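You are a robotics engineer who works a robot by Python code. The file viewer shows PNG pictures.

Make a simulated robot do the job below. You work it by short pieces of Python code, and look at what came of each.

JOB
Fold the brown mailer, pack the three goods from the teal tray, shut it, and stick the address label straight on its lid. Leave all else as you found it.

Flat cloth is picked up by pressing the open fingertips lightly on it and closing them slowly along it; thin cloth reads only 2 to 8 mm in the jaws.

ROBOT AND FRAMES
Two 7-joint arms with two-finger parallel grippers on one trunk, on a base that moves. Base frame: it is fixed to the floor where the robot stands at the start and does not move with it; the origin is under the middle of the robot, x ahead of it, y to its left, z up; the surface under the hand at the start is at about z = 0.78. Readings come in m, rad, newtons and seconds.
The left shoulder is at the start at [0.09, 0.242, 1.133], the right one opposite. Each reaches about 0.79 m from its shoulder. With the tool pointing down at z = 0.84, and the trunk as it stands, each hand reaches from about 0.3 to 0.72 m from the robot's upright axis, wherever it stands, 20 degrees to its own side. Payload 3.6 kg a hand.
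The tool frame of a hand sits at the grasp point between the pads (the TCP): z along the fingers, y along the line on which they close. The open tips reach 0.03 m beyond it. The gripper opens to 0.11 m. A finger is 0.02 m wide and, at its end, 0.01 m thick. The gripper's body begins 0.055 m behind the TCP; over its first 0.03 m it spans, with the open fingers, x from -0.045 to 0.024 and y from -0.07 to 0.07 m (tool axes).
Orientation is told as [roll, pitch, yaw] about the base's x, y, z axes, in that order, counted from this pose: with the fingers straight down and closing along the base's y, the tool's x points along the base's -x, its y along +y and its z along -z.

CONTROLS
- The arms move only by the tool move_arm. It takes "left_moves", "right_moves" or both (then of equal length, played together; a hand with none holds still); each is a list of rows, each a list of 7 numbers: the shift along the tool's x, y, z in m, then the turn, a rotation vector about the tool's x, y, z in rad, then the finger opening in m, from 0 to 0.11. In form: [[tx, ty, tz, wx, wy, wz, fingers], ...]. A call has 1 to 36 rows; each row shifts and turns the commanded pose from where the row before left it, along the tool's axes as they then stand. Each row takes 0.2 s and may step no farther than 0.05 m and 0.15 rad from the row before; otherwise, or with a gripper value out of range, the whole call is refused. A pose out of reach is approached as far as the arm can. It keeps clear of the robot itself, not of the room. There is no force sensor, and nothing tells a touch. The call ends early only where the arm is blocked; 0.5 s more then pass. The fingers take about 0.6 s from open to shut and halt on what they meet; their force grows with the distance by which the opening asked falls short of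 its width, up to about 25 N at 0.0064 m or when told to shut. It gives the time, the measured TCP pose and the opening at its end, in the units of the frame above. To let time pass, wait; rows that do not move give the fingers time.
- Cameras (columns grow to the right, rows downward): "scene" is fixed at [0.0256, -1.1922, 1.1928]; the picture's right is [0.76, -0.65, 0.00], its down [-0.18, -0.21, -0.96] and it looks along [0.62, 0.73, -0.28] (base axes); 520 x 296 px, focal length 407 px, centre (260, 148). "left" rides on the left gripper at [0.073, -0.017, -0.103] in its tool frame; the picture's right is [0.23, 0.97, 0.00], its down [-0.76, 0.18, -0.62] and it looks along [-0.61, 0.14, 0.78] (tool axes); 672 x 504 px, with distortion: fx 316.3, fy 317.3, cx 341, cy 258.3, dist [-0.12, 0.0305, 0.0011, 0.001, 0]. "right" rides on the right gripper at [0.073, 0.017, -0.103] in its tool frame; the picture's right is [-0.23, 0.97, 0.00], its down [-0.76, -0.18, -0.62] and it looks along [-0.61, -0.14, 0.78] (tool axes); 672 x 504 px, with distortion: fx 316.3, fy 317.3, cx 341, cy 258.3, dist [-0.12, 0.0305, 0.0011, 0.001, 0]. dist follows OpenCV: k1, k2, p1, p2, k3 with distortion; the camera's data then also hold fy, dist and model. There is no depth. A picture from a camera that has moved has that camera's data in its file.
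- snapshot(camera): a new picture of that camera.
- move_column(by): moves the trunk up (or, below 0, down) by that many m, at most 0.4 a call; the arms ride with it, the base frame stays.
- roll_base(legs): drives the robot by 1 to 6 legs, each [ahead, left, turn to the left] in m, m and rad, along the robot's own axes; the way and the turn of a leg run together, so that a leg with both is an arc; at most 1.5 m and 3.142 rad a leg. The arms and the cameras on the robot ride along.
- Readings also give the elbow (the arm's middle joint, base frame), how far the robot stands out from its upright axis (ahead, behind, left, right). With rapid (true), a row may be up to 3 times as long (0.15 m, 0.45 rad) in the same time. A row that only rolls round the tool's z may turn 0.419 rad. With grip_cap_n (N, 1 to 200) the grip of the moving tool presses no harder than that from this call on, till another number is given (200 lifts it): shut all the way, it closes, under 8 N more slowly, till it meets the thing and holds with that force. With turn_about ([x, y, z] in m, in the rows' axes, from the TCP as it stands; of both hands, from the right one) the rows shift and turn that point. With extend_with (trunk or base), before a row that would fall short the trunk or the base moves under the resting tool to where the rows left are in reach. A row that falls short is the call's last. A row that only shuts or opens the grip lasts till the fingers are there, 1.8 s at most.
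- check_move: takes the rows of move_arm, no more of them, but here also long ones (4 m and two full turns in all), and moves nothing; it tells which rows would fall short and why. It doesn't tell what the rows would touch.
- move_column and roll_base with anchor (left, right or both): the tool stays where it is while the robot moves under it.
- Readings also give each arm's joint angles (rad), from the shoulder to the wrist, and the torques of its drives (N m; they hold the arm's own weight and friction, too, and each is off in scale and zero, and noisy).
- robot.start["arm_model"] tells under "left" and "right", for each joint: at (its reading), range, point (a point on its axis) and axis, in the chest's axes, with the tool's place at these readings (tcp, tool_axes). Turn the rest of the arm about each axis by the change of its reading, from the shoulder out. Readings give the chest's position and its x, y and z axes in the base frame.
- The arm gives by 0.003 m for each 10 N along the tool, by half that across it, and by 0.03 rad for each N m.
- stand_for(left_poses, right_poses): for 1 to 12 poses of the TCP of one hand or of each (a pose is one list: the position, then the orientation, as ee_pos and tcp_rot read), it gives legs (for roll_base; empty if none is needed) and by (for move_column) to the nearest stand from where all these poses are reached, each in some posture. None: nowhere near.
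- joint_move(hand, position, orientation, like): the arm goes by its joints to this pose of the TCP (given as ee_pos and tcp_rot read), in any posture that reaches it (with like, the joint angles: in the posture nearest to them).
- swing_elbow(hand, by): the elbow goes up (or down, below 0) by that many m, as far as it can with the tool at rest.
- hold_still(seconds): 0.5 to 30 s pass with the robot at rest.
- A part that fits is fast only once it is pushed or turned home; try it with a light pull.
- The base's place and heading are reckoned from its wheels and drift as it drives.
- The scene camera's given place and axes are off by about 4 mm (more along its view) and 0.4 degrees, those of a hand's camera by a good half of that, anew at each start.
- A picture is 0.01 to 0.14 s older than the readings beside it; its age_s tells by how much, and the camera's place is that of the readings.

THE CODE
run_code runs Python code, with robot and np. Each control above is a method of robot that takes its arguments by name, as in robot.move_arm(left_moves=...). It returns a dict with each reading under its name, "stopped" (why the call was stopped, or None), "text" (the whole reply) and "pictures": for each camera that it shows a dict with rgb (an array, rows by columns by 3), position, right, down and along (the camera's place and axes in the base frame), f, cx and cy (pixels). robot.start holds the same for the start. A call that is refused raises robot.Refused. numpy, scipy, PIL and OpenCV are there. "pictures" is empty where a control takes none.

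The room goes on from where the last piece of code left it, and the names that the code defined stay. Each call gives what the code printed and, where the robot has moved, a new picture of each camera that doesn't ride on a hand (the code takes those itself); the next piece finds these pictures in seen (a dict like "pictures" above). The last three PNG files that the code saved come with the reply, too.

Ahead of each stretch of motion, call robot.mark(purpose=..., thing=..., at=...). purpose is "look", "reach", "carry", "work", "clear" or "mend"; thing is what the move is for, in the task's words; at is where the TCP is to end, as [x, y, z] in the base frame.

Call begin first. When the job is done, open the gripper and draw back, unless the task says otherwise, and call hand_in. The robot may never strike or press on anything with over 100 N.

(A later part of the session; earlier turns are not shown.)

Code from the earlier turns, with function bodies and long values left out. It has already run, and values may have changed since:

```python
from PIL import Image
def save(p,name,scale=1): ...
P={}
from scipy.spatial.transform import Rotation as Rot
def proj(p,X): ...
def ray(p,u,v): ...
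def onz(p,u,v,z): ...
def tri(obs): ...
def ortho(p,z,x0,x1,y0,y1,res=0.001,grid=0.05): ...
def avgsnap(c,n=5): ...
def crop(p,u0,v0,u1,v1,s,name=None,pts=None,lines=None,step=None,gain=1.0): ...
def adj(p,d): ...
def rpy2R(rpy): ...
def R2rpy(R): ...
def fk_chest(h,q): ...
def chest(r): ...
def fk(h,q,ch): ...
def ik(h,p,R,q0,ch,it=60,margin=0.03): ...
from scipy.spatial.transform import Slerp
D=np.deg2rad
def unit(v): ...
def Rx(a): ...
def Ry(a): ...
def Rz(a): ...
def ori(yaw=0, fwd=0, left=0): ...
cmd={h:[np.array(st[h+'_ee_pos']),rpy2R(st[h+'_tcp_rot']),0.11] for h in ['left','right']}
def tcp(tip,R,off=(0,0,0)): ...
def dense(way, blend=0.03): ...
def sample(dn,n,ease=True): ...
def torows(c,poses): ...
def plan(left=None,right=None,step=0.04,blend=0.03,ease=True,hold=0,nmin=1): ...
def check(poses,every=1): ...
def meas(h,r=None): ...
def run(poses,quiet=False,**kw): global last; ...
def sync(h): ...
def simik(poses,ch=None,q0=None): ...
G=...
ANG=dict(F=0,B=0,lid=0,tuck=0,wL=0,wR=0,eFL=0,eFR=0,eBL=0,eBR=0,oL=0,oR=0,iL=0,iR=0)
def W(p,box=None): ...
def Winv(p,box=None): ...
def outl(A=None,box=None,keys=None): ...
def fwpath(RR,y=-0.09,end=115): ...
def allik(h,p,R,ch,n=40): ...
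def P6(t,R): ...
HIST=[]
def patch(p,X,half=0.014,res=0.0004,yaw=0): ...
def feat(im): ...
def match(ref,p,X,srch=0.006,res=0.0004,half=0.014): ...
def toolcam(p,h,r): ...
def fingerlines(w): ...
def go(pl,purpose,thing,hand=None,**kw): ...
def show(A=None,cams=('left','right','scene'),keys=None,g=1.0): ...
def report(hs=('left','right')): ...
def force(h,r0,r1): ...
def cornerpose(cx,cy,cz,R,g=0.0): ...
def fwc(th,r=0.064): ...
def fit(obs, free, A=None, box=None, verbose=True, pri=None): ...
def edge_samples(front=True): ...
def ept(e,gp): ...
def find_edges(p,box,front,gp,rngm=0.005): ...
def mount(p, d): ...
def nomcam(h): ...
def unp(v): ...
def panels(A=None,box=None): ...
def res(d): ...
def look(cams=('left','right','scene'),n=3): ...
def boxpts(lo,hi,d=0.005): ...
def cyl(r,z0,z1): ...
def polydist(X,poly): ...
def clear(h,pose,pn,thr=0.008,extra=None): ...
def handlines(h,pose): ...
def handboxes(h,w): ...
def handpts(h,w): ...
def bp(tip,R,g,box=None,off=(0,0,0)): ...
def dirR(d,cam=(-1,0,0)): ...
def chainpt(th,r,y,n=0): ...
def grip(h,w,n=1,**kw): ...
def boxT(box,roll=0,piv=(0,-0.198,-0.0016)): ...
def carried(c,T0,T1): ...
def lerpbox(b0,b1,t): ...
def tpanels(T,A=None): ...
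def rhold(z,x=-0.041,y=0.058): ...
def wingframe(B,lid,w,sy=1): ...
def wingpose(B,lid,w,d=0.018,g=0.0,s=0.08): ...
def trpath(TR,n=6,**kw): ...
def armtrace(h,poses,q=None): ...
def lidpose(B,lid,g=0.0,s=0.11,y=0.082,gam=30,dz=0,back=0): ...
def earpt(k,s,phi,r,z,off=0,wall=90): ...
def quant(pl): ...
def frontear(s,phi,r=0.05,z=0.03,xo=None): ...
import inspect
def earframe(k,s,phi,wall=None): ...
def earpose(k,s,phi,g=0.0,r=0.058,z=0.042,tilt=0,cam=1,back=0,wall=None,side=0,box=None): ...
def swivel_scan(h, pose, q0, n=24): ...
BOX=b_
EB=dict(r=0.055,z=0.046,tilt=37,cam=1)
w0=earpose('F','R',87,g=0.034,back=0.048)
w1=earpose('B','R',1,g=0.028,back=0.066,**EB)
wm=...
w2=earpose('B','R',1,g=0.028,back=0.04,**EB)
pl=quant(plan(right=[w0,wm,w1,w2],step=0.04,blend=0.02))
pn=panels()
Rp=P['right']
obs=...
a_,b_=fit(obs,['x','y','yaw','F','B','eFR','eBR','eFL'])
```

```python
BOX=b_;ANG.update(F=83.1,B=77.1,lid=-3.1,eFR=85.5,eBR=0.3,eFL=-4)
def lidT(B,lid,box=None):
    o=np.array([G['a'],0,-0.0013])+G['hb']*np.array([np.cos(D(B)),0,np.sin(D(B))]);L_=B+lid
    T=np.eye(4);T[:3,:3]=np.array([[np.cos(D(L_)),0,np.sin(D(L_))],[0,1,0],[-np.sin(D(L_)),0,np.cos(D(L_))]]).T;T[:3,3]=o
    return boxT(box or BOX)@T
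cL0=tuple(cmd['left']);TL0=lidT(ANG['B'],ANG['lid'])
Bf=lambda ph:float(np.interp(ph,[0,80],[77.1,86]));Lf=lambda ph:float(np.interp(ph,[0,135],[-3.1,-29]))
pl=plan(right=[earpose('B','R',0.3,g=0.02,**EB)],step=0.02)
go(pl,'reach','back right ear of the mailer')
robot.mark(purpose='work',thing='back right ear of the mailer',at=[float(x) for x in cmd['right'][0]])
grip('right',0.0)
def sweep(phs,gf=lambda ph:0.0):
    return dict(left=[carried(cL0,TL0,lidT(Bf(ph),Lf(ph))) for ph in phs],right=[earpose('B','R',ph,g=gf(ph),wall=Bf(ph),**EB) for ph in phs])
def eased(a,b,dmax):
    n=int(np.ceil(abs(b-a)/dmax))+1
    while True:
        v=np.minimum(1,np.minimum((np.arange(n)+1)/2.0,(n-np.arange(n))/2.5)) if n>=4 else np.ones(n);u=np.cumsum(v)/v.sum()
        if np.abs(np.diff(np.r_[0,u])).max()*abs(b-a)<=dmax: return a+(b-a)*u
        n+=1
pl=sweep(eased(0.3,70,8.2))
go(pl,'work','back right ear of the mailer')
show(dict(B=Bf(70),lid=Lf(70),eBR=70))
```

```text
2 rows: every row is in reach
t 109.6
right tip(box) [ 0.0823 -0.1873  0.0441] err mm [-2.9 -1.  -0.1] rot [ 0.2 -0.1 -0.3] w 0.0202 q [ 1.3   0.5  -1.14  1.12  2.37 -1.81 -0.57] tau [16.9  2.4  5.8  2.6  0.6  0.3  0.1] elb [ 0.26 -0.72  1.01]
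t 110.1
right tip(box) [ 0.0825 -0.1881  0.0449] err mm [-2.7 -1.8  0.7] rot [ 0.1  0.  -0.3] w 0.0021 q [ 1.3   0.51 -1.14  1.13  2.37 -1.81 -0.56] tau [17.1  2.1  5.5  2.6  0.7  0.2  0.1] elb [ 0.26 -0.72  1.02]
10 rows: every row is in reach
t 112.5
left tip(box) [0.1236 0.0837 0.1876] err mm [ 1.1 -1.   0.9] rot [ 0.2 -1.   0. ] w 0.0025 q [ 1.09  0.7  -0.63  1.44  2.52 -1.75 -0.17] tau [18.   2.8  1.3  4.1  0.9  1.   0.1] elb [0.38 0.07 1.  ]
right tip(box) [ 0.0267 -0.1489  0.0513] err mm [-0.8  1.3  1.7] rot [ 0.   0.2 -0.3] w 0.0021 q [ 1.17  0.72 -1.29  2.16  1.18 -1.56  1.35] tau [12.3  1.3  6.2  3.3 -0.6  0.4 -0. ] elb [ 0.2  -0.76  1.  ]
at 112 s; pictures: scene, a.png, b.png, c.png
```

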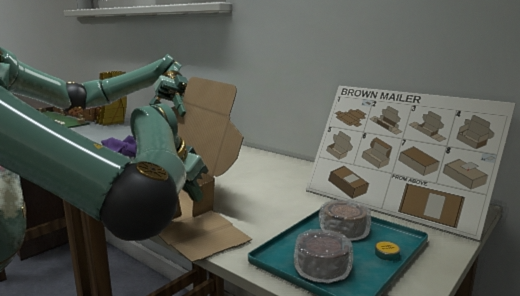

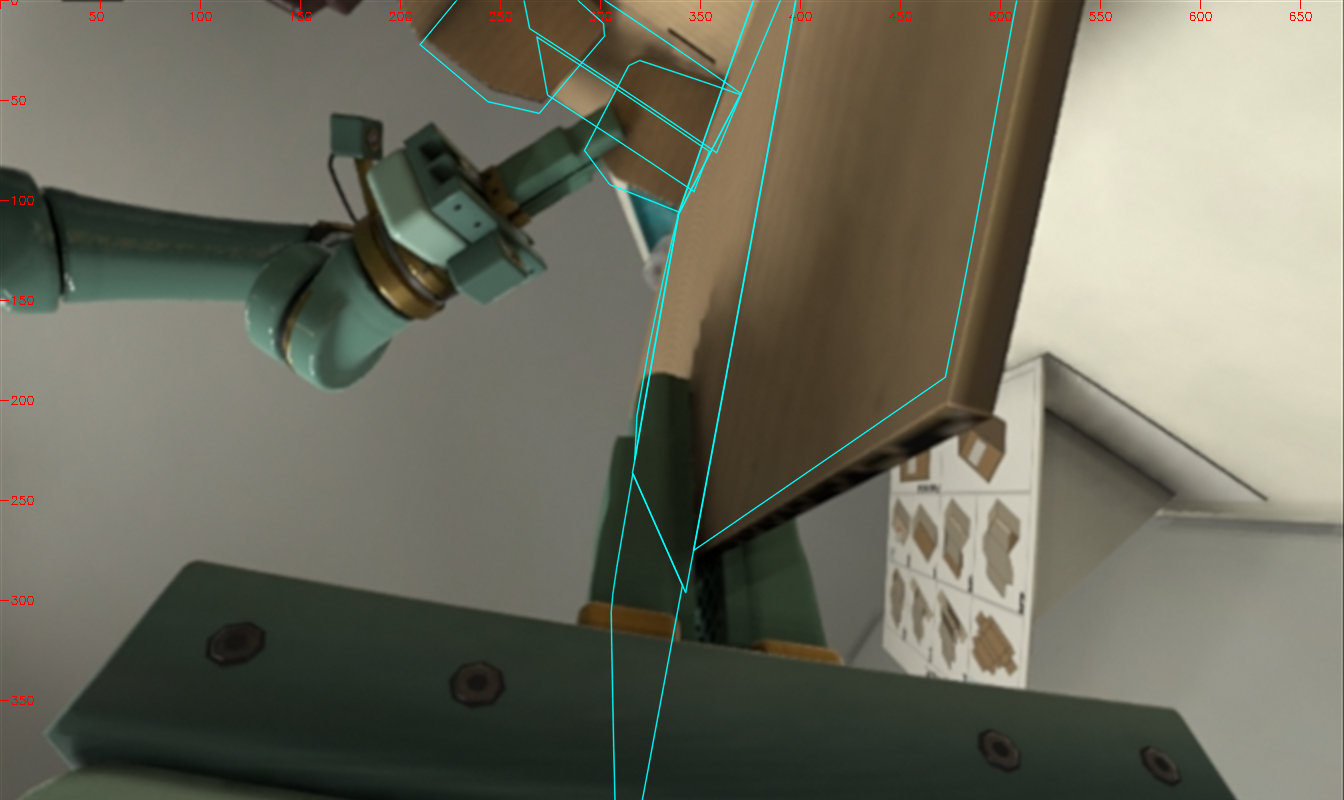

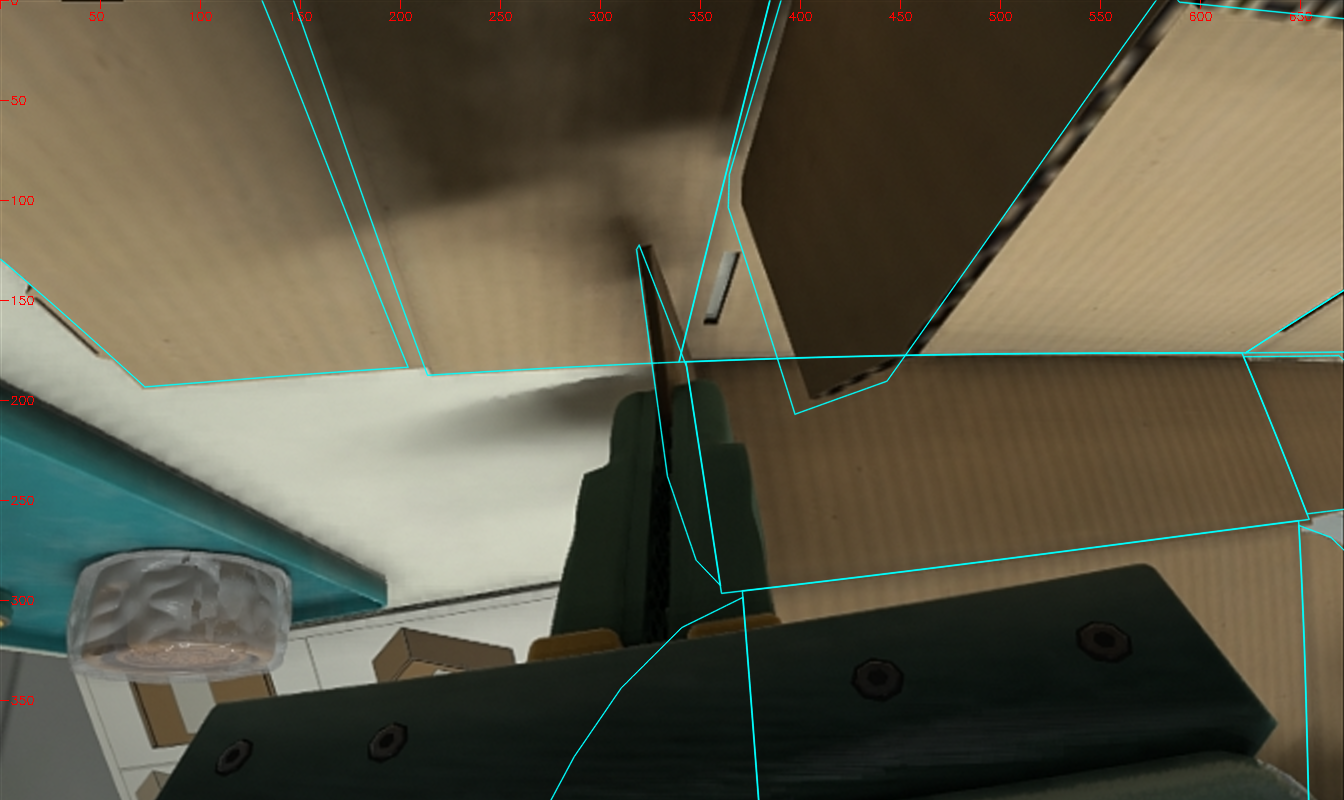

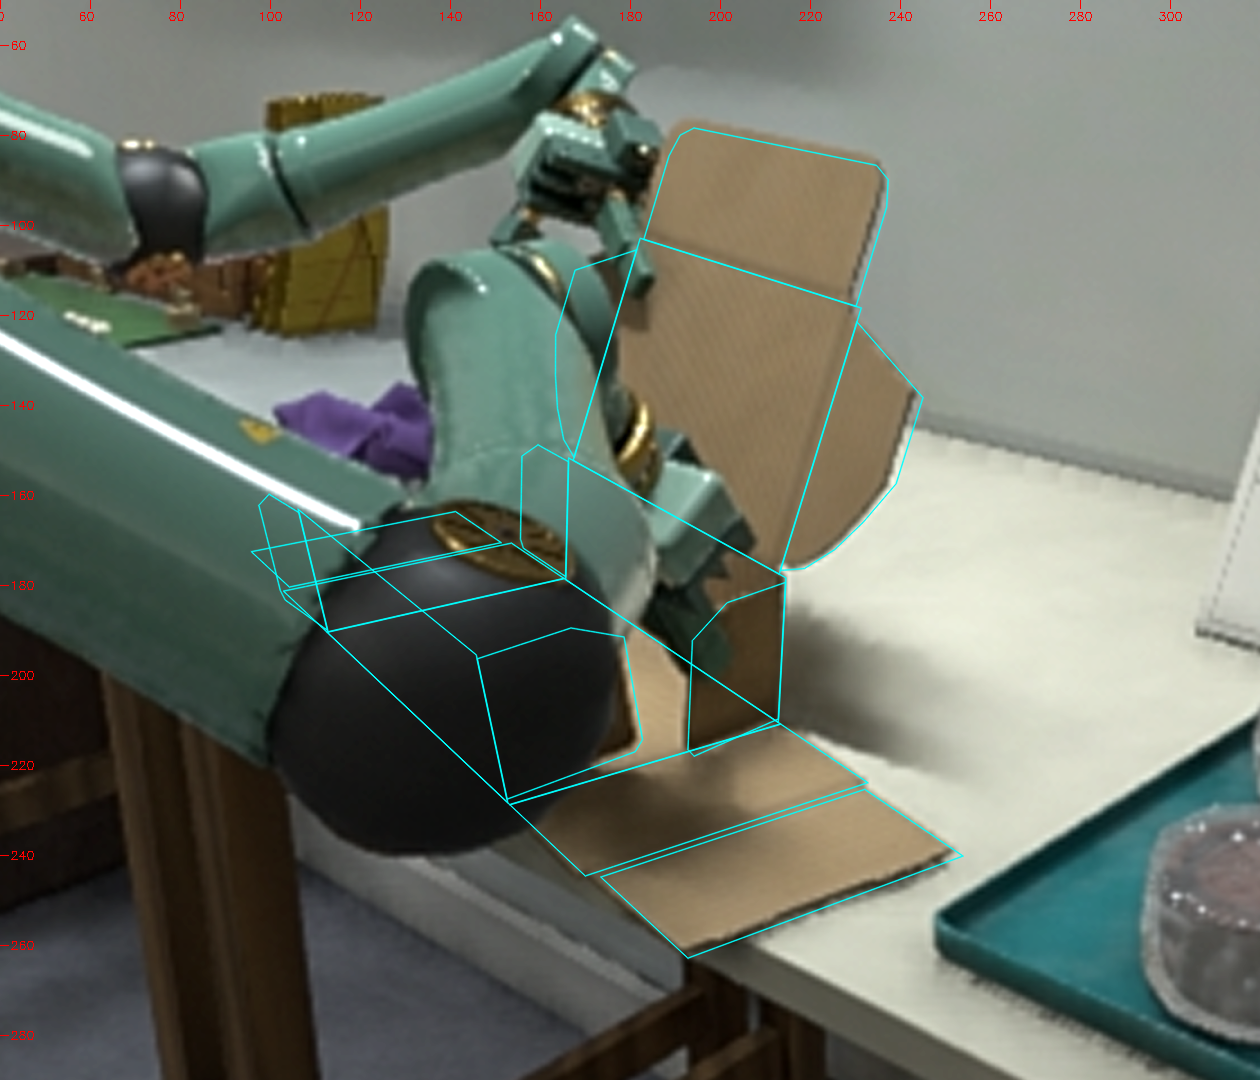

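```python
pl=sweep(eased(70,154,8.2))
if go(pl,'work','back right ear of the mailer'):
    show(dict(B=86,lid=-29,eBR=154))
```

```text
12 rows: every row is in reach
t 115.4
left tip(box) [0.1419 0.0847 0.1769] err mm [ 0.4 -0.   0.3] rot [ 0.3 -1.   0. ] w 0.003 q [ 1.18  0.63 -0.71  1.19  2.66 -1.88 -0.08] tau [23.3  3.6  2.1  4.   1.6  1.1  0.3] elb [0.39 0.05 1.01]
right tip(box) [ 0.0533 -0.0798  0.0467] err mm [-0.4  1.8  0.1] rot [ 0.5  0.3 -0.4] w 0.0021 q [ 2.   -0.29 -2.3   1.35  2.18 -1.67  3.  ] tau [13.9  2.4  2.9 -1.4  0.  -0.4  0.2] elb [ 0.34 -0.5   1.18]
at 115 s; pictures: scene, a.png, b.png, c.png
```

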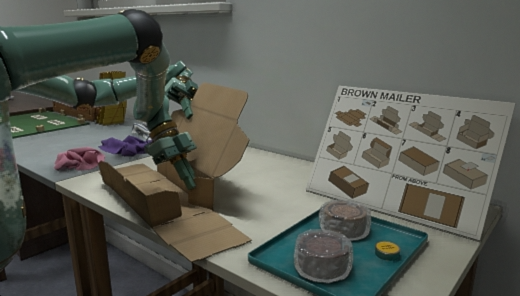

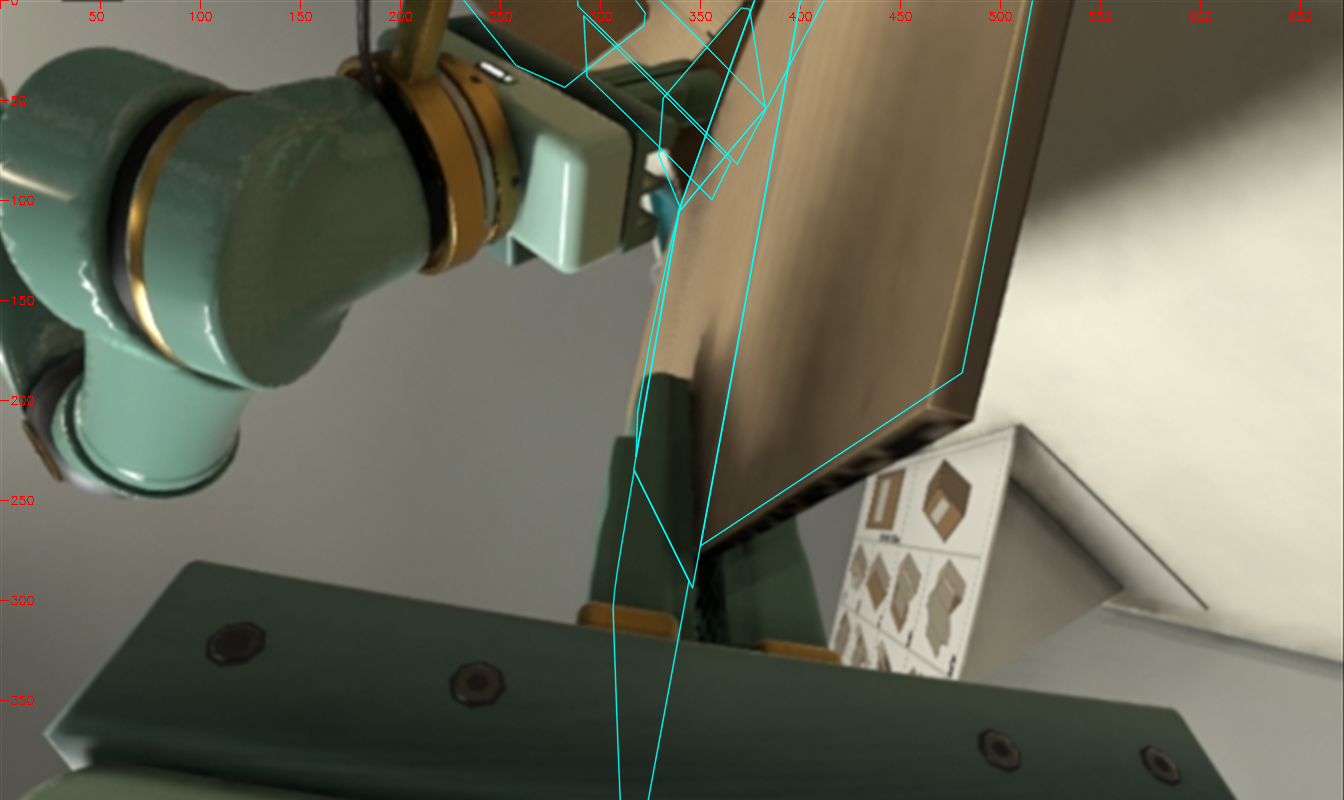

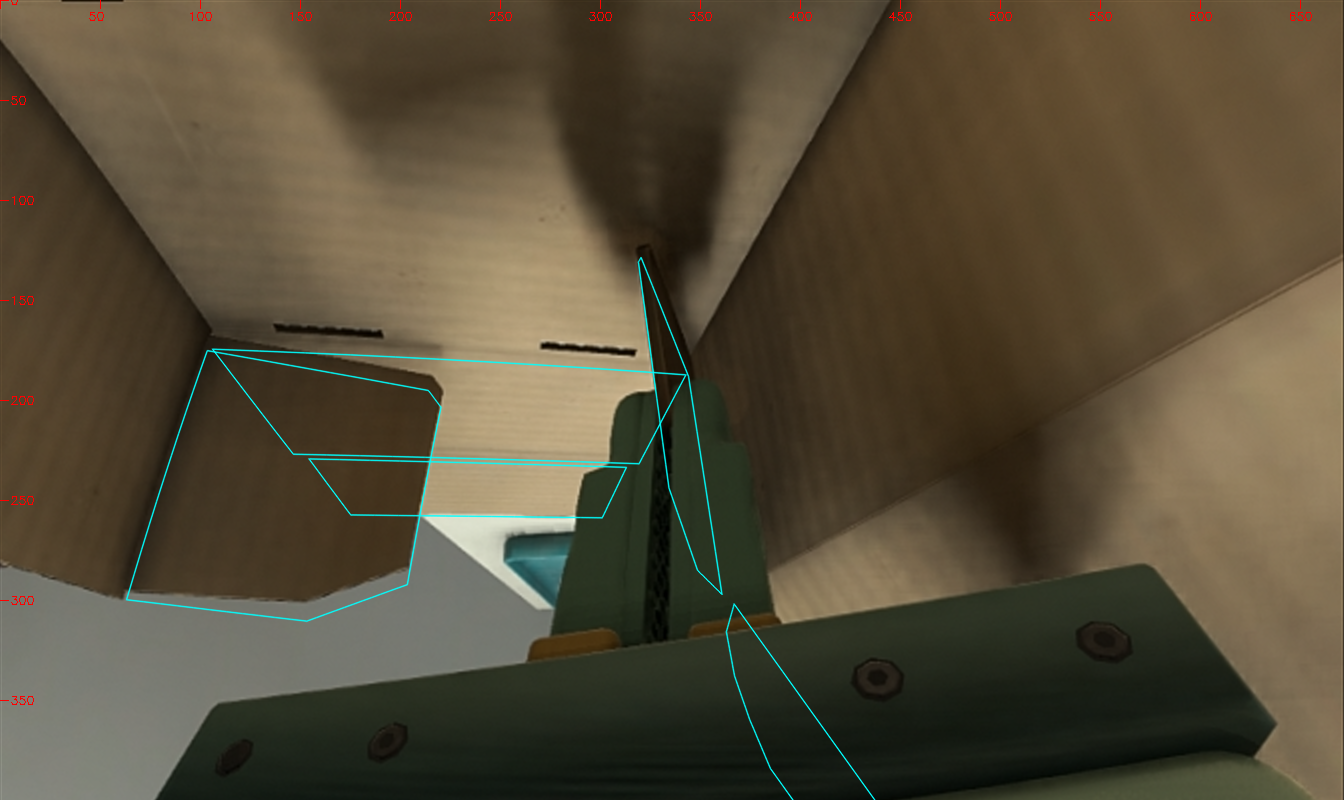

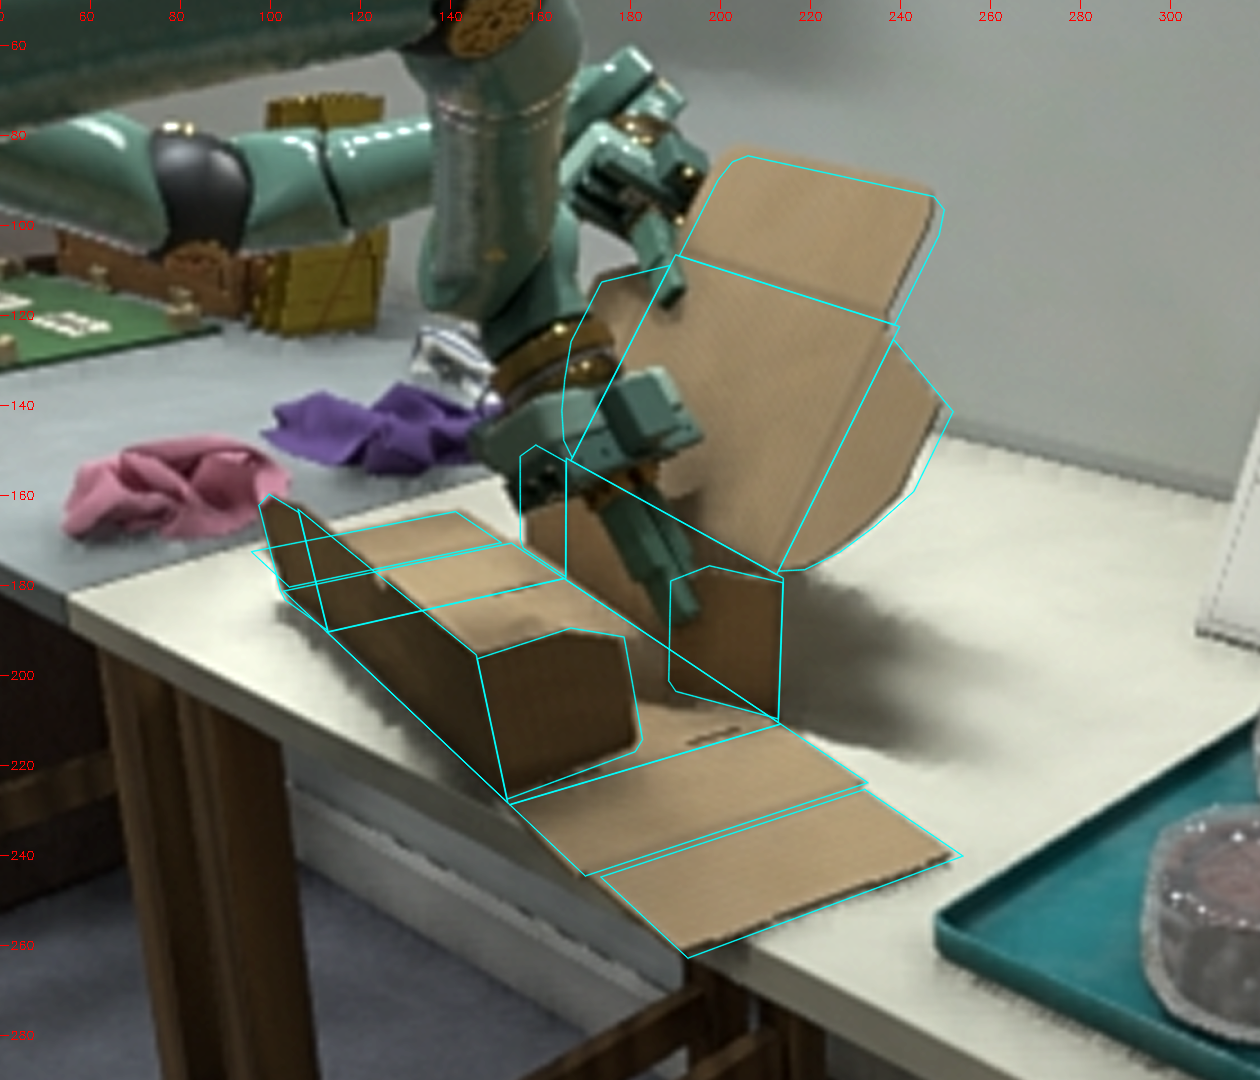

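```python
last=robot.hold_still(seconds=4.5)
Bf=lambda ph:float(np.interp(ph,[88,154],[85,86]));Lf=lambda ph:float(np.interp(ph,[88,140],[-4,-29]))
pl=quant(sweep(eased(154,88,8.2),gf=lambda ph:float(np.interp(ph,[88,108],[0.026,0.0]))))
for q in pl['right'][-3:]:
    pn=panels(dict(B=85,lid=-4,eBR=88));pn.pop('eBR');print(clear('right',q,pn,0.012))
go(pl,'clear','back right ear of the mailer')
ANG.update(B=85,lid=-4,eBR=86)
show()
```

```text
{'fM-eFR': 8}
{'fM-eFR': 10}
{}
10 rows: every row is in reach
t 122.4
left tip(box) [0.0985 0.0824 0.1928] err mm [ 1.  -2.2 -0.3] rot [-0.1 -0.1  0.1] w 0.0026 q [ 0.96  0.77 -0.53  1.69  2.36 -1.6  -0.26] tau [17.7  6.2  1.4  3.8  0.6  0.4 -0.2] elb [0.35 0.09 0.98]
right tip(box) [ 0.0216 -0.1312  0.0489] err mm [-2.6  2.  -1. ] rot [-0.  -0.2  0.2] w 0.0261 q [ 2.01  0.36 -2.25  2.15  1.12 -1.24  2.28] tau [13.7  0.9  5.2  0.  -0.4 -0.4  0.1] elb [ 0.3  -0.69  1.19]
at 122 s; pictures: scene, a.png, b.png, c.png
```

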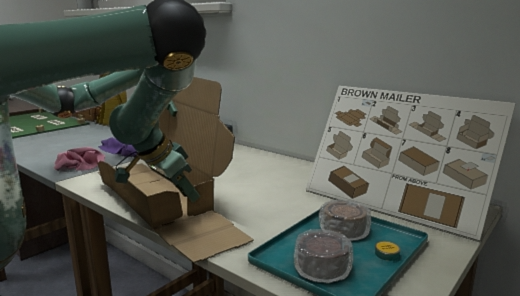

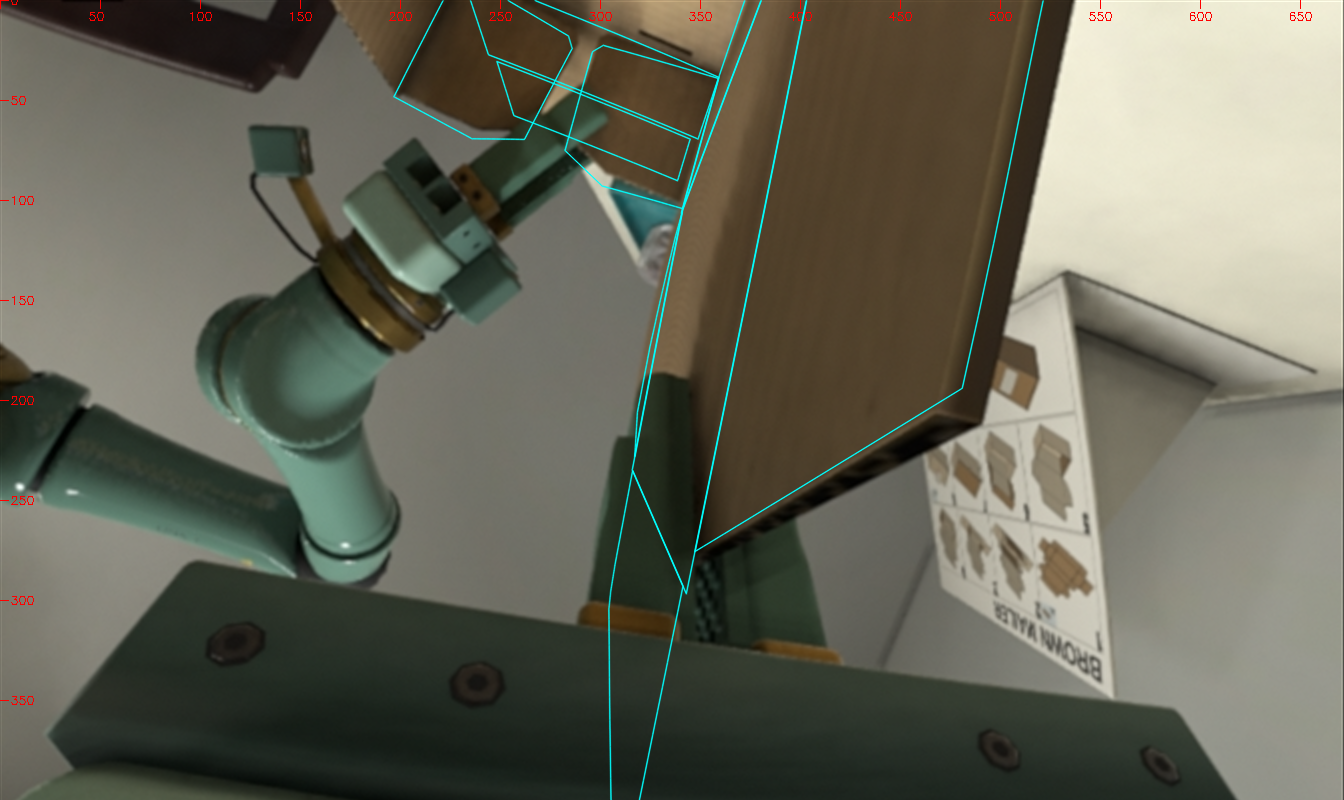

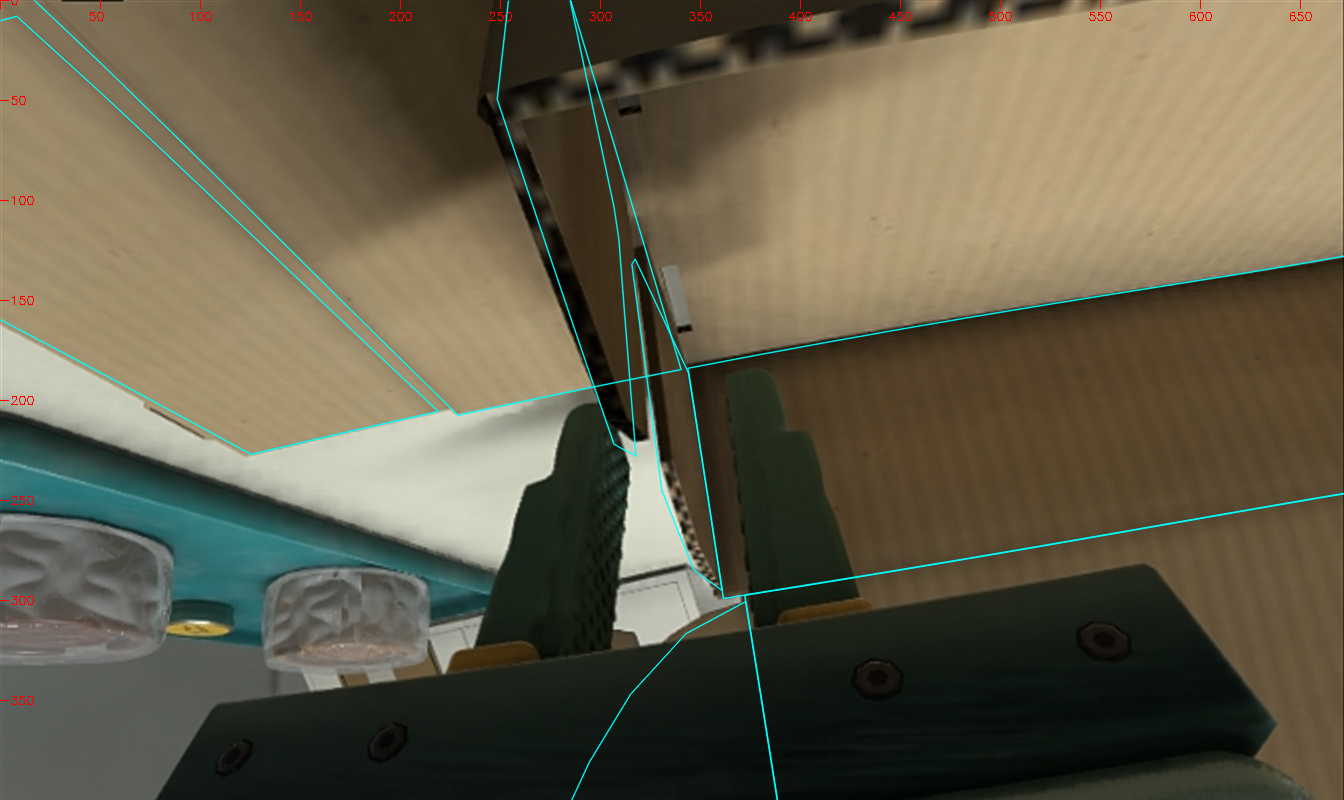

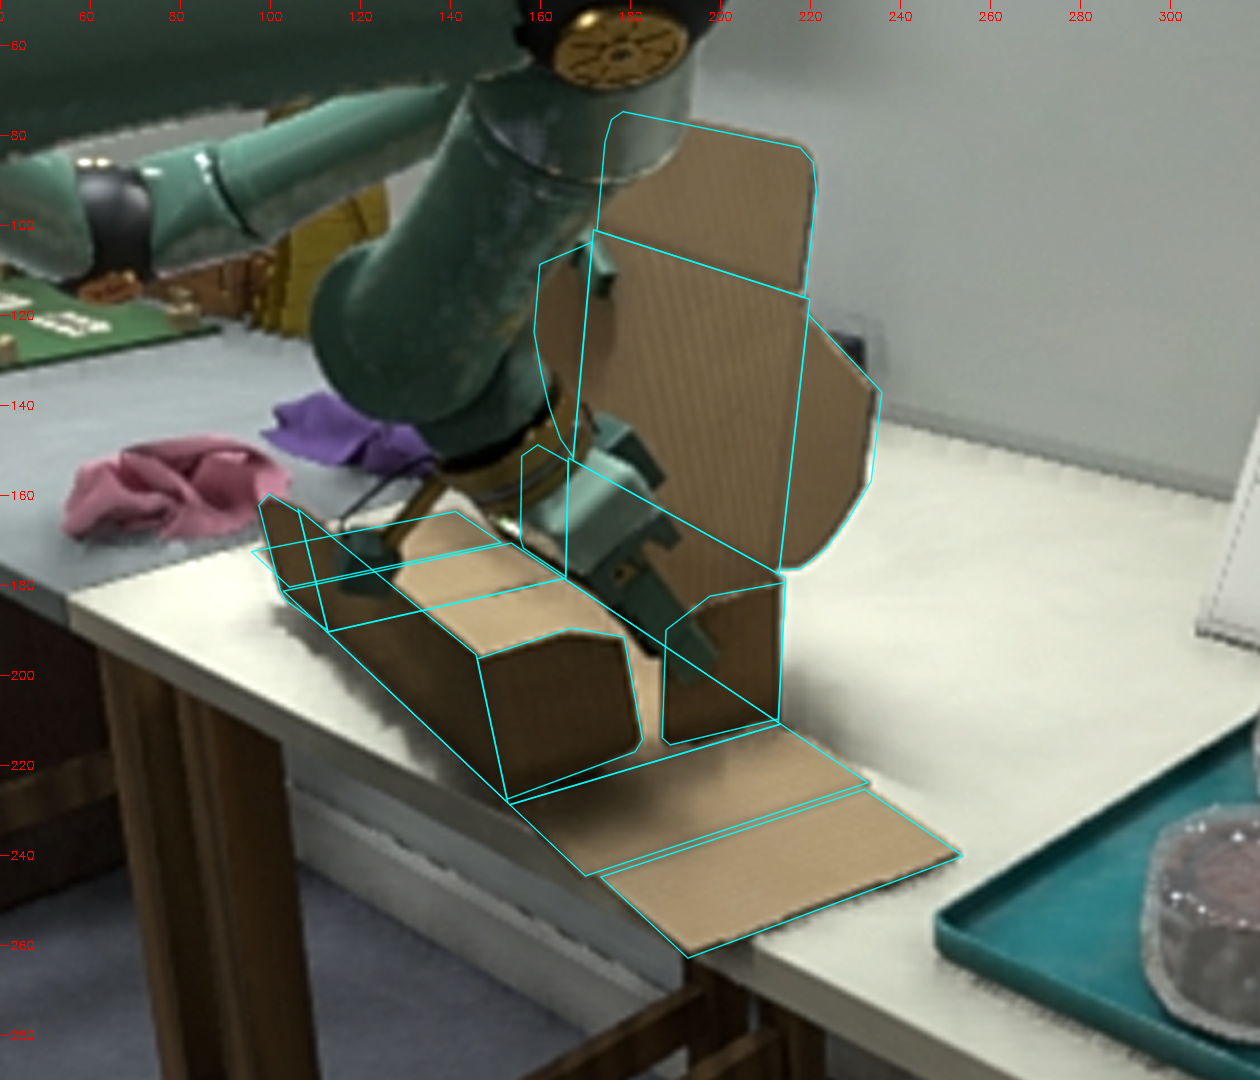

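```python
print(len(HIST),[list(h_.keys()) for h_ in HIST[-9:]])
H75=HIST[-6]['right'];H88=HIST[-4]['right'];HBR=HIST[-3]['right']
for i in range(-8,0): print(i,HIST[i].get('right',{}).get('position'))
```

```text
41 [['left', 'right', 'scene'], ['left', 'right'], ['left', 'right', 'scene'], ['left', 'right', 'scene'], ['left', 'right', 'scene'], ['left', 'right', 'scene'], ['left', 'right', 'scene'], ['left', 'right', 'scene'], ['left', 'right', 'scene']]
-8 [ 0.31603619 -0.58400446  0.9532484 ]
-7 [ 0.45819698 -0.51415118  0.97157127]
-6 [ 0.42243535 -0.34999364  0.96626023]
-5 [ 0.46624021 -0.48616792  0.97302503]
-4 [ 0.50760012 -0.6808918   0.92294696]
-3 [ 0.32735986 -0.49950083  0.90694566]
-2 [ 0.46158512 -0.27681658  0.89396593]
-1 [ 0.3220953  -0.43953271  0.90449374]
at 122 s; pictures: none, as the robot has not moved
```

```python
crop(HIST[-7]['right'],460,0,672,380,3,'a.png',gain=2.0);crop(HIST[-5]['right'],460,0,672,380,3,'b.png',gain=2.0)
crop(HIST[-1]['scene'],100,180,400,296,4,'c.png',gain=1.5)
```

```text
at 122 s; pictures: a.png, b.png, c.png
```

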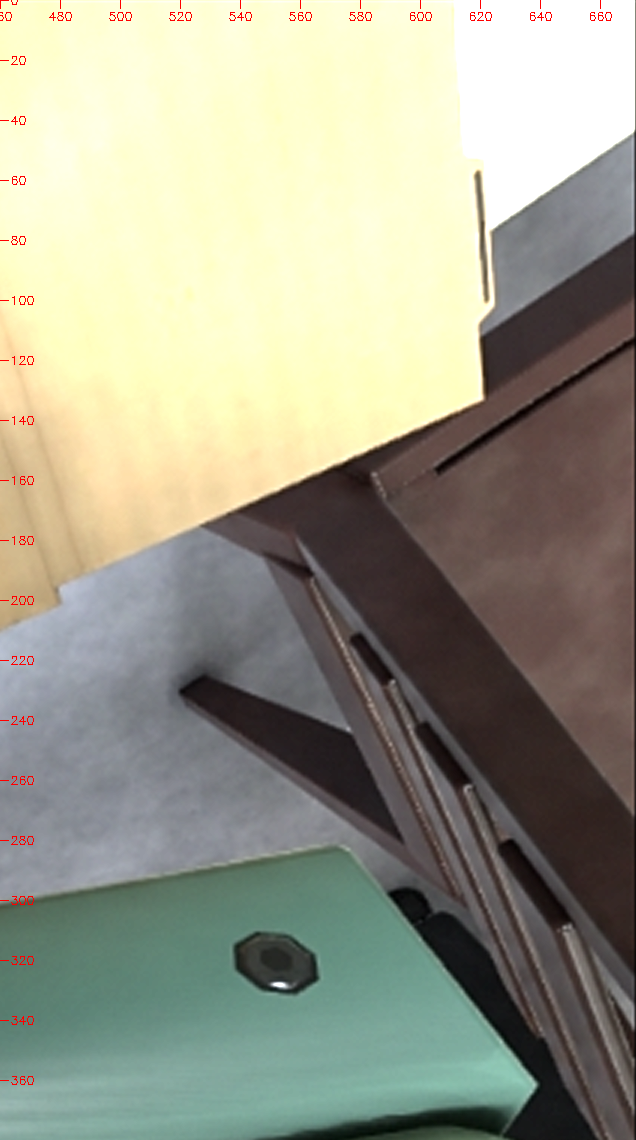

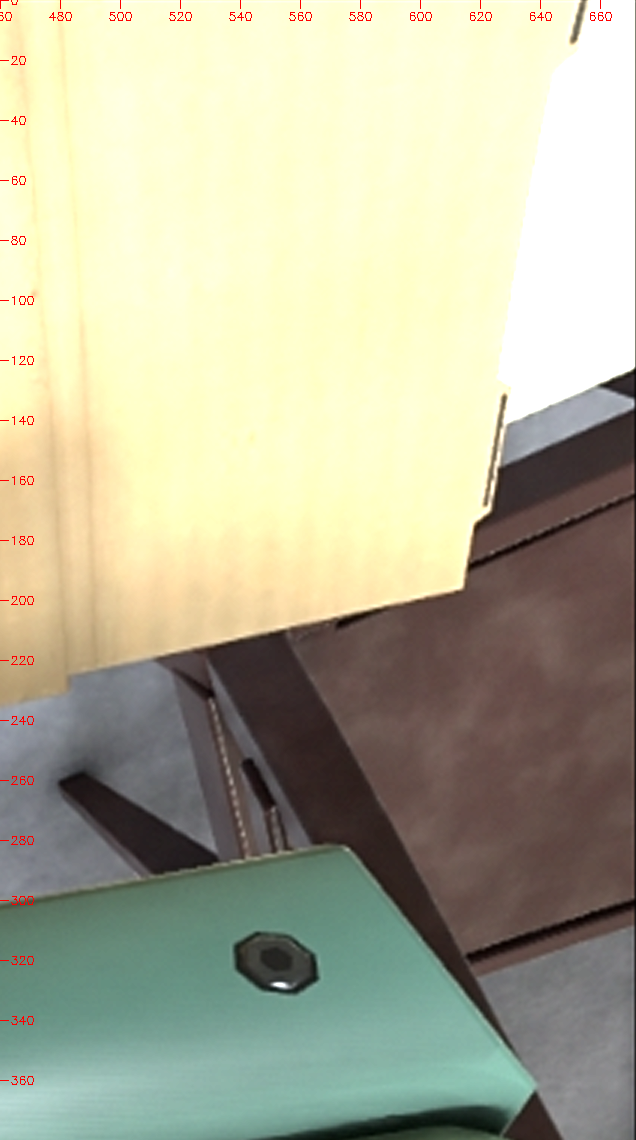

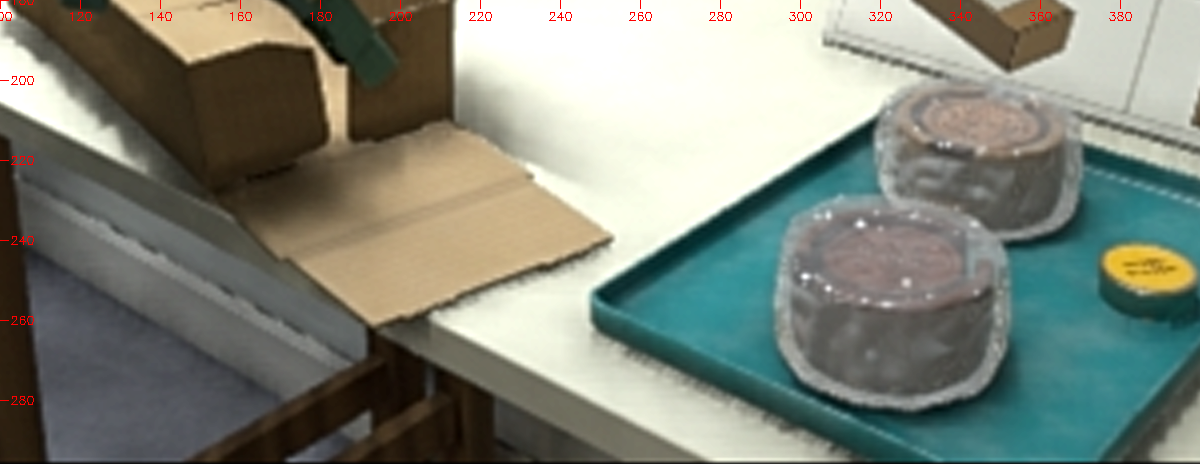

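```python
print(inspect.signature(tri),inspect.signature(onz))
H7=HIST[-7]['right'];H5=HIST[-5]['right']
print('table edge',[onz(H7,624,77,0.7815),onz(H7,671,44,0.7815),onz(H5,629,141,0.7815),onz(H5,671,122.5,0.7815)])
Lp=HIST[-9]['left']
print([onz(Lp,281,61,0.7815),onz(Lp,315,130,0.7815)])
print('corner',panels()['iR'].round(4))
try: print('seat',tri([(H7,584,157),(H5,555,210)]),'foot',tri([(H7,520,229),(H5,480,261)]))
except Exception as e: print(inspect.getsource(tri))
Image.fromarray(np.clip(HIST[-1]['left']['rgb']*1.4,0,255).astype(np.uint8)).resize((1008,756)).save('a.png')
Image.fromarray(np.clip(HIST[-9]['left']['rgb']*1.4,0,255).astype(np.uint8)).resize((1008,756)).save('b.png')
print(proj(HIST[-1]['left'],np.array([[0.29,-0.82,0.72],[0.3,-0.7,0.72],[0.2,-0.9,0.75],[0.1,-0.8,0.8]]))*1.5)
```

```text
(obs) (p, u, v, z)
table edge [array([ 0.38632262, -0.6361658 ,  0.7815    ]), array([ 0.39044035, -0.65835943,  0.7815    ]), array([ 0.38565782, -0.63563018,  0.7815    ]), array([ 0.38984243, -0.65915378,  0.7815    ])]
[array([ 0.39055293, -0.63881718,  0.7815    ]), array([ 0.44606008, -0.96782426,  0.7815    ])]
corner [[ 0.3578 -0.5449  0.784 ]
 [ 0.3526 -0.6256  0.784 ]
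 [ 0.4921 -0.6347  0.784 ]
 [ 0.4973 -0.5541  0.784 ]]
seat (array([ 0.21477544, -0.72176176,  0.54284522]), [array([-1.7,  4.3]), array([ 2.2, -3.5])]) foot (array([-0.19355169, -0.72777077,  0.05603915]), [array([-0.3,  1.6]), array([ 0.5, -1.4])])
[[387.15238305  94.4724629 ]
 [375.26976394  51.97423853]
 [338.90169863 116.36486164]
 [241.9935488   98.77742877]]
at 122 s; pictures: a.png, b.png
```

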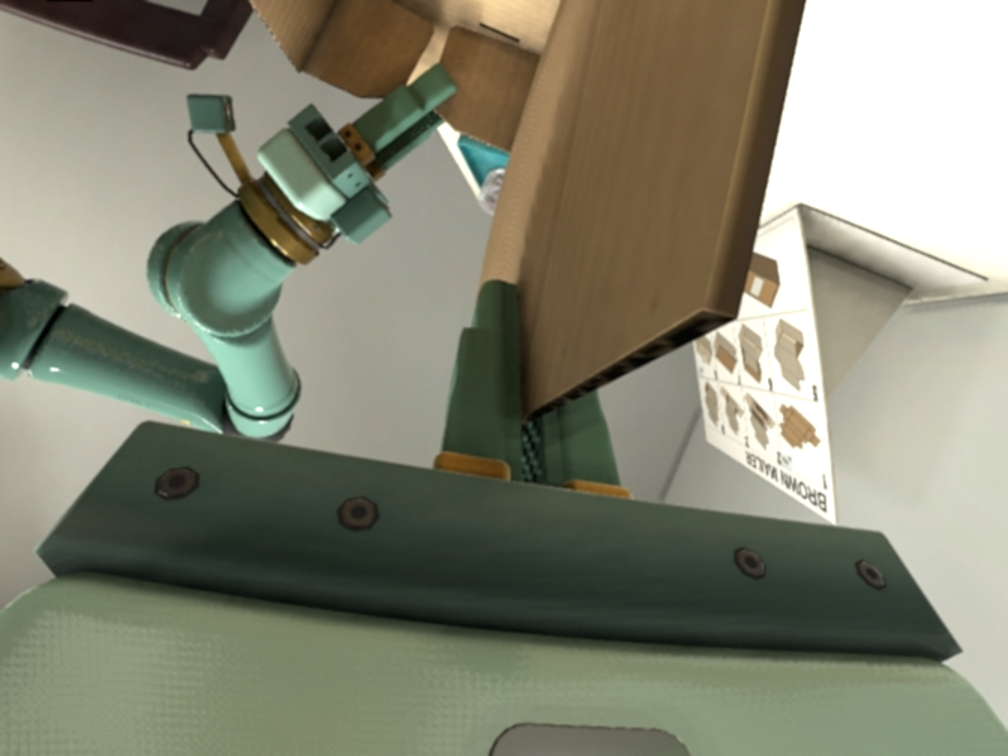

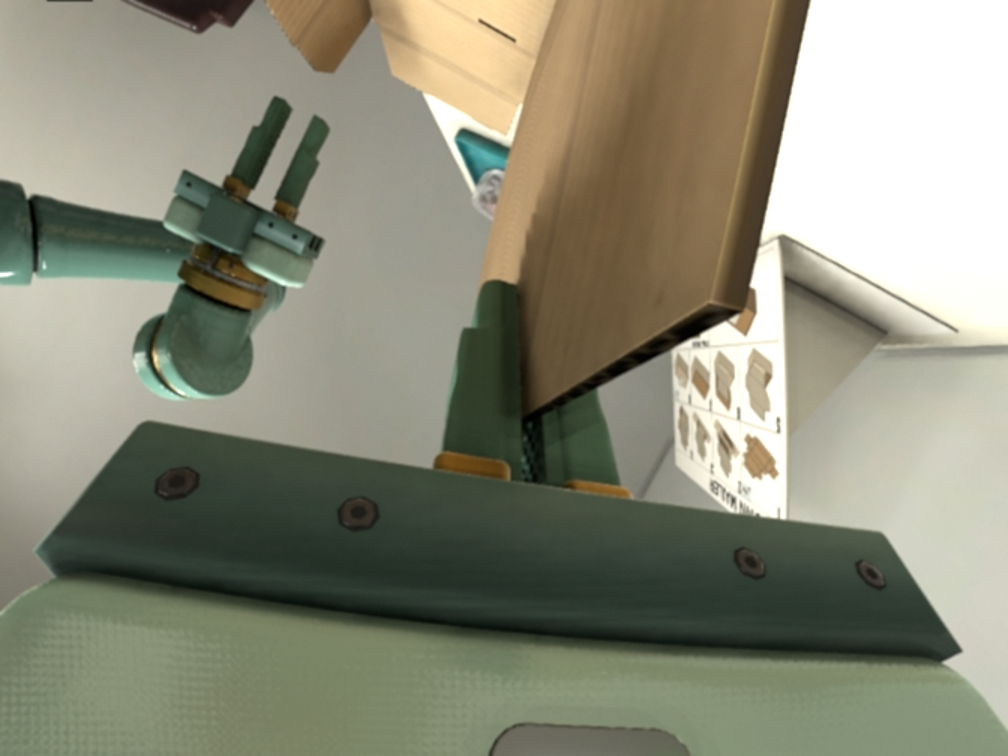

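```python
def sideframe(s,o,th):
    sy=1 if s=='L' else -1;ey=np.array([0,sy,0.]);ez=np.array([0,0,1.])
    dv=lambda a:np.cos(D(a))*ey+np.sin(D(a))*ez
    p0=np.array([0,sy*G['b'],-0.0013]);p1=p0+G['ho']*dv(o);p2=p1+G['sp']*dv(o+th/2)
    return p2,dv(o+th),dv(o+th+90),p1
def sidepose(s,o,th,g=0.0,r=0.057,x=-0.059,psi=22,back=0,nn=0,box=None):
    p2,u,n,_=sideframe(s,o,th);ex=np.array([1.,0,0]);d=-u*np.cos(D(psi))+ex*np.sin(D(psi))
    return bp(p2+u*r+ex*x-back*d+nn*n,dirR(d,-ex),g,box=box)
TABLE={'tabletop':np.array([[0.386-0.168*0.62,-0.636+0.62,0.7815],[0.386+0.168*0.35,-0.636-0.35,0.7815],[0.9,-0.9,0.7815],[0.9,0,0.7815]])}
def clr(h,q,pn,thr=0.01):
    o=clear(h,q,pn,thr,extra=TABLE);return {k:v for k,v in o.items() if not k.endswith('-table')}
w0=earpose('B','R',88,g=0.026,back=0.05,wall=85,**EB)
a1=sidepose('R',0,0,g=0.026,back=0.05);a2=sidepose('R',0,0,g=0.026,back=0.036)
sl=Slerp([0,1],Rot.from_matrix([w0[1],a1[1]]))
def wp(tip,t,g=0.026): R=sl(t).as_matrix();return (tcp(W(tip),R),R,g)
way=[w0,wp([-0.06,-0.24,0.115],0.4),wp([-0.083,-0.335,0.05],0.85),a1,a2]
pl=plan(right=way,step=0.04,blend=0.025)
pn=panels()
for i,q in enumerate(pl['right']): print(i,Winv(q[0]+0.03*q[1][:,2]).round(3),clr('right',q,{k:v for k,v in pn.items()}))
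print('pinch',clr('right',sidepose('R',0,0,g=0.026),{},0.03))
S1=[sidepose('R',o,o*0.5) for o in range(0,91,10)]
for o,q in zip(range(0,91,10),S1):
    pn=panels(dict(oR=o,iR=o*0.5));pn.pop('iR');print(o,clr('right',q,pn,0.02))
check(dict(right=pl['right'][::2]+[a2]+S1))
armtrace('right',pl['right'][::3]+S1)
```

```text
0 [ 0.013 -0.134  0.068] {}
1 [-0.006 -0.142  0.093] {}
2 [-0.018 -0.163  0.097] {}
3 [-0.03  -0.184  0.102] {}
4 [-0.042 -0.206  0.107] {}
5 [-0.053 -0.228  0.112] {}
6 [-0.062 -0.247  0.109] {}
7 [-0.066 -0.264  0.097] {}
8 [-0.07  -0.281  0.085] {}
9 [-0.075 -0.298  0.073] {}
10 [-0.079 -0.316  0.062] {}
11 [-0.082 -0.331  0.048] {}
12 [-0.08  -0.33   0.023] {}
13 [-0.077 -0.323  0.003] {}
14 [-0.072 -0.312 -0.001] {}
pinch {'fP-tabletop': 16, 'fM-tabletop': 14, 'body-tabletop': 28}
0 {'fP-tabletop': 7, 'fM-tabletop': 7}
10 {}
20 {}
30 {}
40 {}
50 {}
60 {}
70 {}
80 {}
90 {}
19 rows: every row is in reach
[ 2.06  0.38 -2.24  2.2   1.17 -1.25  2.28] 0.0 elb [ 0.29 -0.69  1.21] wr [ 0.33 -0.46  1.04]
[ 2.15  0.87 -2.29  2.42  1.   -0.92  2.02] 0.0 elb [ 0.19 -0.8   1.2 ] wr [ 0.29 -0.57  1.07]
[ 2.3   1.38 -2.54  2.34  1.63 -0.42  0.89] 0.0001 elb [ 0.04 -0.85  1.15] wr [ 0.26 -0.69  1.04]
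[ 0.3   1.44 -0.65  1.97  2.83 -0.75 -0.23] 0.0001 elb [-0.01 -0.85  1.08] wr [ 0.25 -0.79  0.95]
[ 0.06  0.82 -0.07  1.47  2.83 -1.59  0.18] 0.0 elb [-0.02 -0.76  0.92] wr [ 0.24 -0.85  0.83]
[ 0.16  0.68 -0.18  1.39  2.8  -1.58  0.17] 0.0001 elb [ 0.01 -0.73  0.89] wr [ 0.27 -0.8   0.78]
[ 0.09  0.84 -0.14  1.71  2.53 -1.31  0.25] 0.0 elb [-0.01 -0.76  0.92] wr [ 0.27 -0.79  0.87]
[ 0.1   1.02 -0.17  1.98  2.23 -1.1   0.45] 0.0 elb [-0.01 -0.8   0.96] wr [ 0.27 -0.76  0.94]
[ 0.29  1.16 -0.33  2.21  1.87 -1.06  0.84] 0.0 elb [ 0.01 -0.82  1.01] wr [ 0.28 -0.71  1.01]
[ 0.63  1.11 -0.55  2.37  1.66 -1.39  1.33] 0.0001 elb [ 0.06 -0.82  1.01] wr [ 0.28 -0.65  1.07]
[ 0.98  0.92 -0.83  2.45  1.68 -1.9   1.78] 0.0 elb [ 0.14 -0.8   1.  ] wr [ 0.28 -0.58  1.1 ]
[ 1.33  0.69 -1.18  2.44  1.88 -2.33  2.25] 0.0001 elb [ 0.23 -0.76  1.03] wr [ 0.29 -0.5   1.12]
[ 1.65  0.42 -1.53  2.32  2.13 -2.53  2.62] 0.0 elb [ 0.3 -0.7  1.1] wr [ 0.29 -0.41  1.12]
[ 1.84  0.13 -1.77  2.14  2.33 -2.57  2.77] 0.0 elb [ 0.33 -0.62  1.15] wr [ 0.3  -0.34  1.1 ]
[ 1.94 -0.17 -1.95  1.91  2.5  -2.6   2.79] 0.0 elb [ 0.34 -0.53  1.18] wr [ 0.3  -0.27  1.05]
at 122 s; pictures: scene
```

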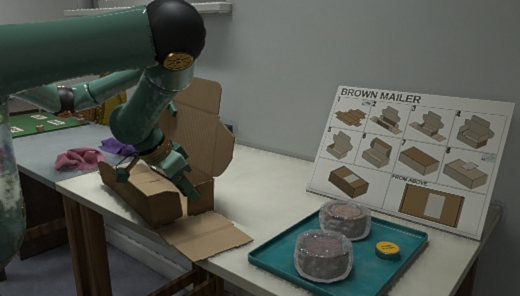

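```python
go(pl,'reach','right side wall of the mailer')
show()
```

```text
15 rows: every row is in reach
STOPPED stopped in row 5 (right hand): the arm was blocked; the commanded pose is now the measured one time_s: 125.5
left_ee_pos: [0.5502, -0.2254, 0.9921]
left_tcp_rot: [-0.301, -1.023, -1.38]
left_gripper_width: 0.0026
left_joint angles: [0.972, 0.775, -0.534, 1.689, 2.363, -1.606, -0.257]
left_joint torques: [16.85, 5.28, 1.36, 3.95, 0.55, 0.61, -0.17]
left_elbow: [0.3549, 0.0959, 0.9832]
right_ee_pos: [0.3983, -0.4953, 0.9086]
right_tcp_rot: [0.203, -0.54, -0.126]
right_gripper_width: 0.0261
right_joint angles: [0.634, 0.424, -0.595, 2.398, 1.403, -2.375, 1.702]
right_joint torques: [9.23, 1.73, 2.82, 3.48, -0.29, 0.11, 0.06]
right_elbow: [0.1473, -0.684, 0.8802]
right joints allow a turn about the tool's z of: [1.571, -4.887]
trunk travel left (down, up): [-0.251, 0.513]
robot x, y, heading: [-0.0058, -0.2787, -0.212]
stands out: [0.586, 0.295, 0.527, 0.428]
chest position: [0.0648, -0.2993, 1.1367]
chest axes: [[0.9577, -0.2105, -0.1961], [0.2147, 0.9767, -0.0001], [0.1915, -0.042, 0.9806]]
stopped in row 5 (right hand): the arm was blocked; the commanded pose is now the measured one
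left tip(box) [0.0987 0.0839 0.1932] err mm [ 1.3 -0.8  0.2] rot [ 0.2 -0.1  0.1] w 0.0026 q [ 0.97  0.78 -0.53  1.69  2.36 -1.61 -0.26] tau [16.8  5.3  1.4  4.   0.6  0.6 -0.2] elb [0.35 0.1  0.98]
right tip(box) [-0.0173 -0.1643  0.0994] err mm [ 62.  166.7 125.9] rot [-80.   -3.2  -5.7] w 0.0261 q [ 0.63  0.42 -0.6   2.4   1.4  -2.38  1.7 ] tau [ 9.2  1.7  2.8  3.5 -0.3  0.1  0.1] elb [ 0.15 -0.68  0.88]
at 125 s; pictures: scene, a.png, b.png, c.png
```

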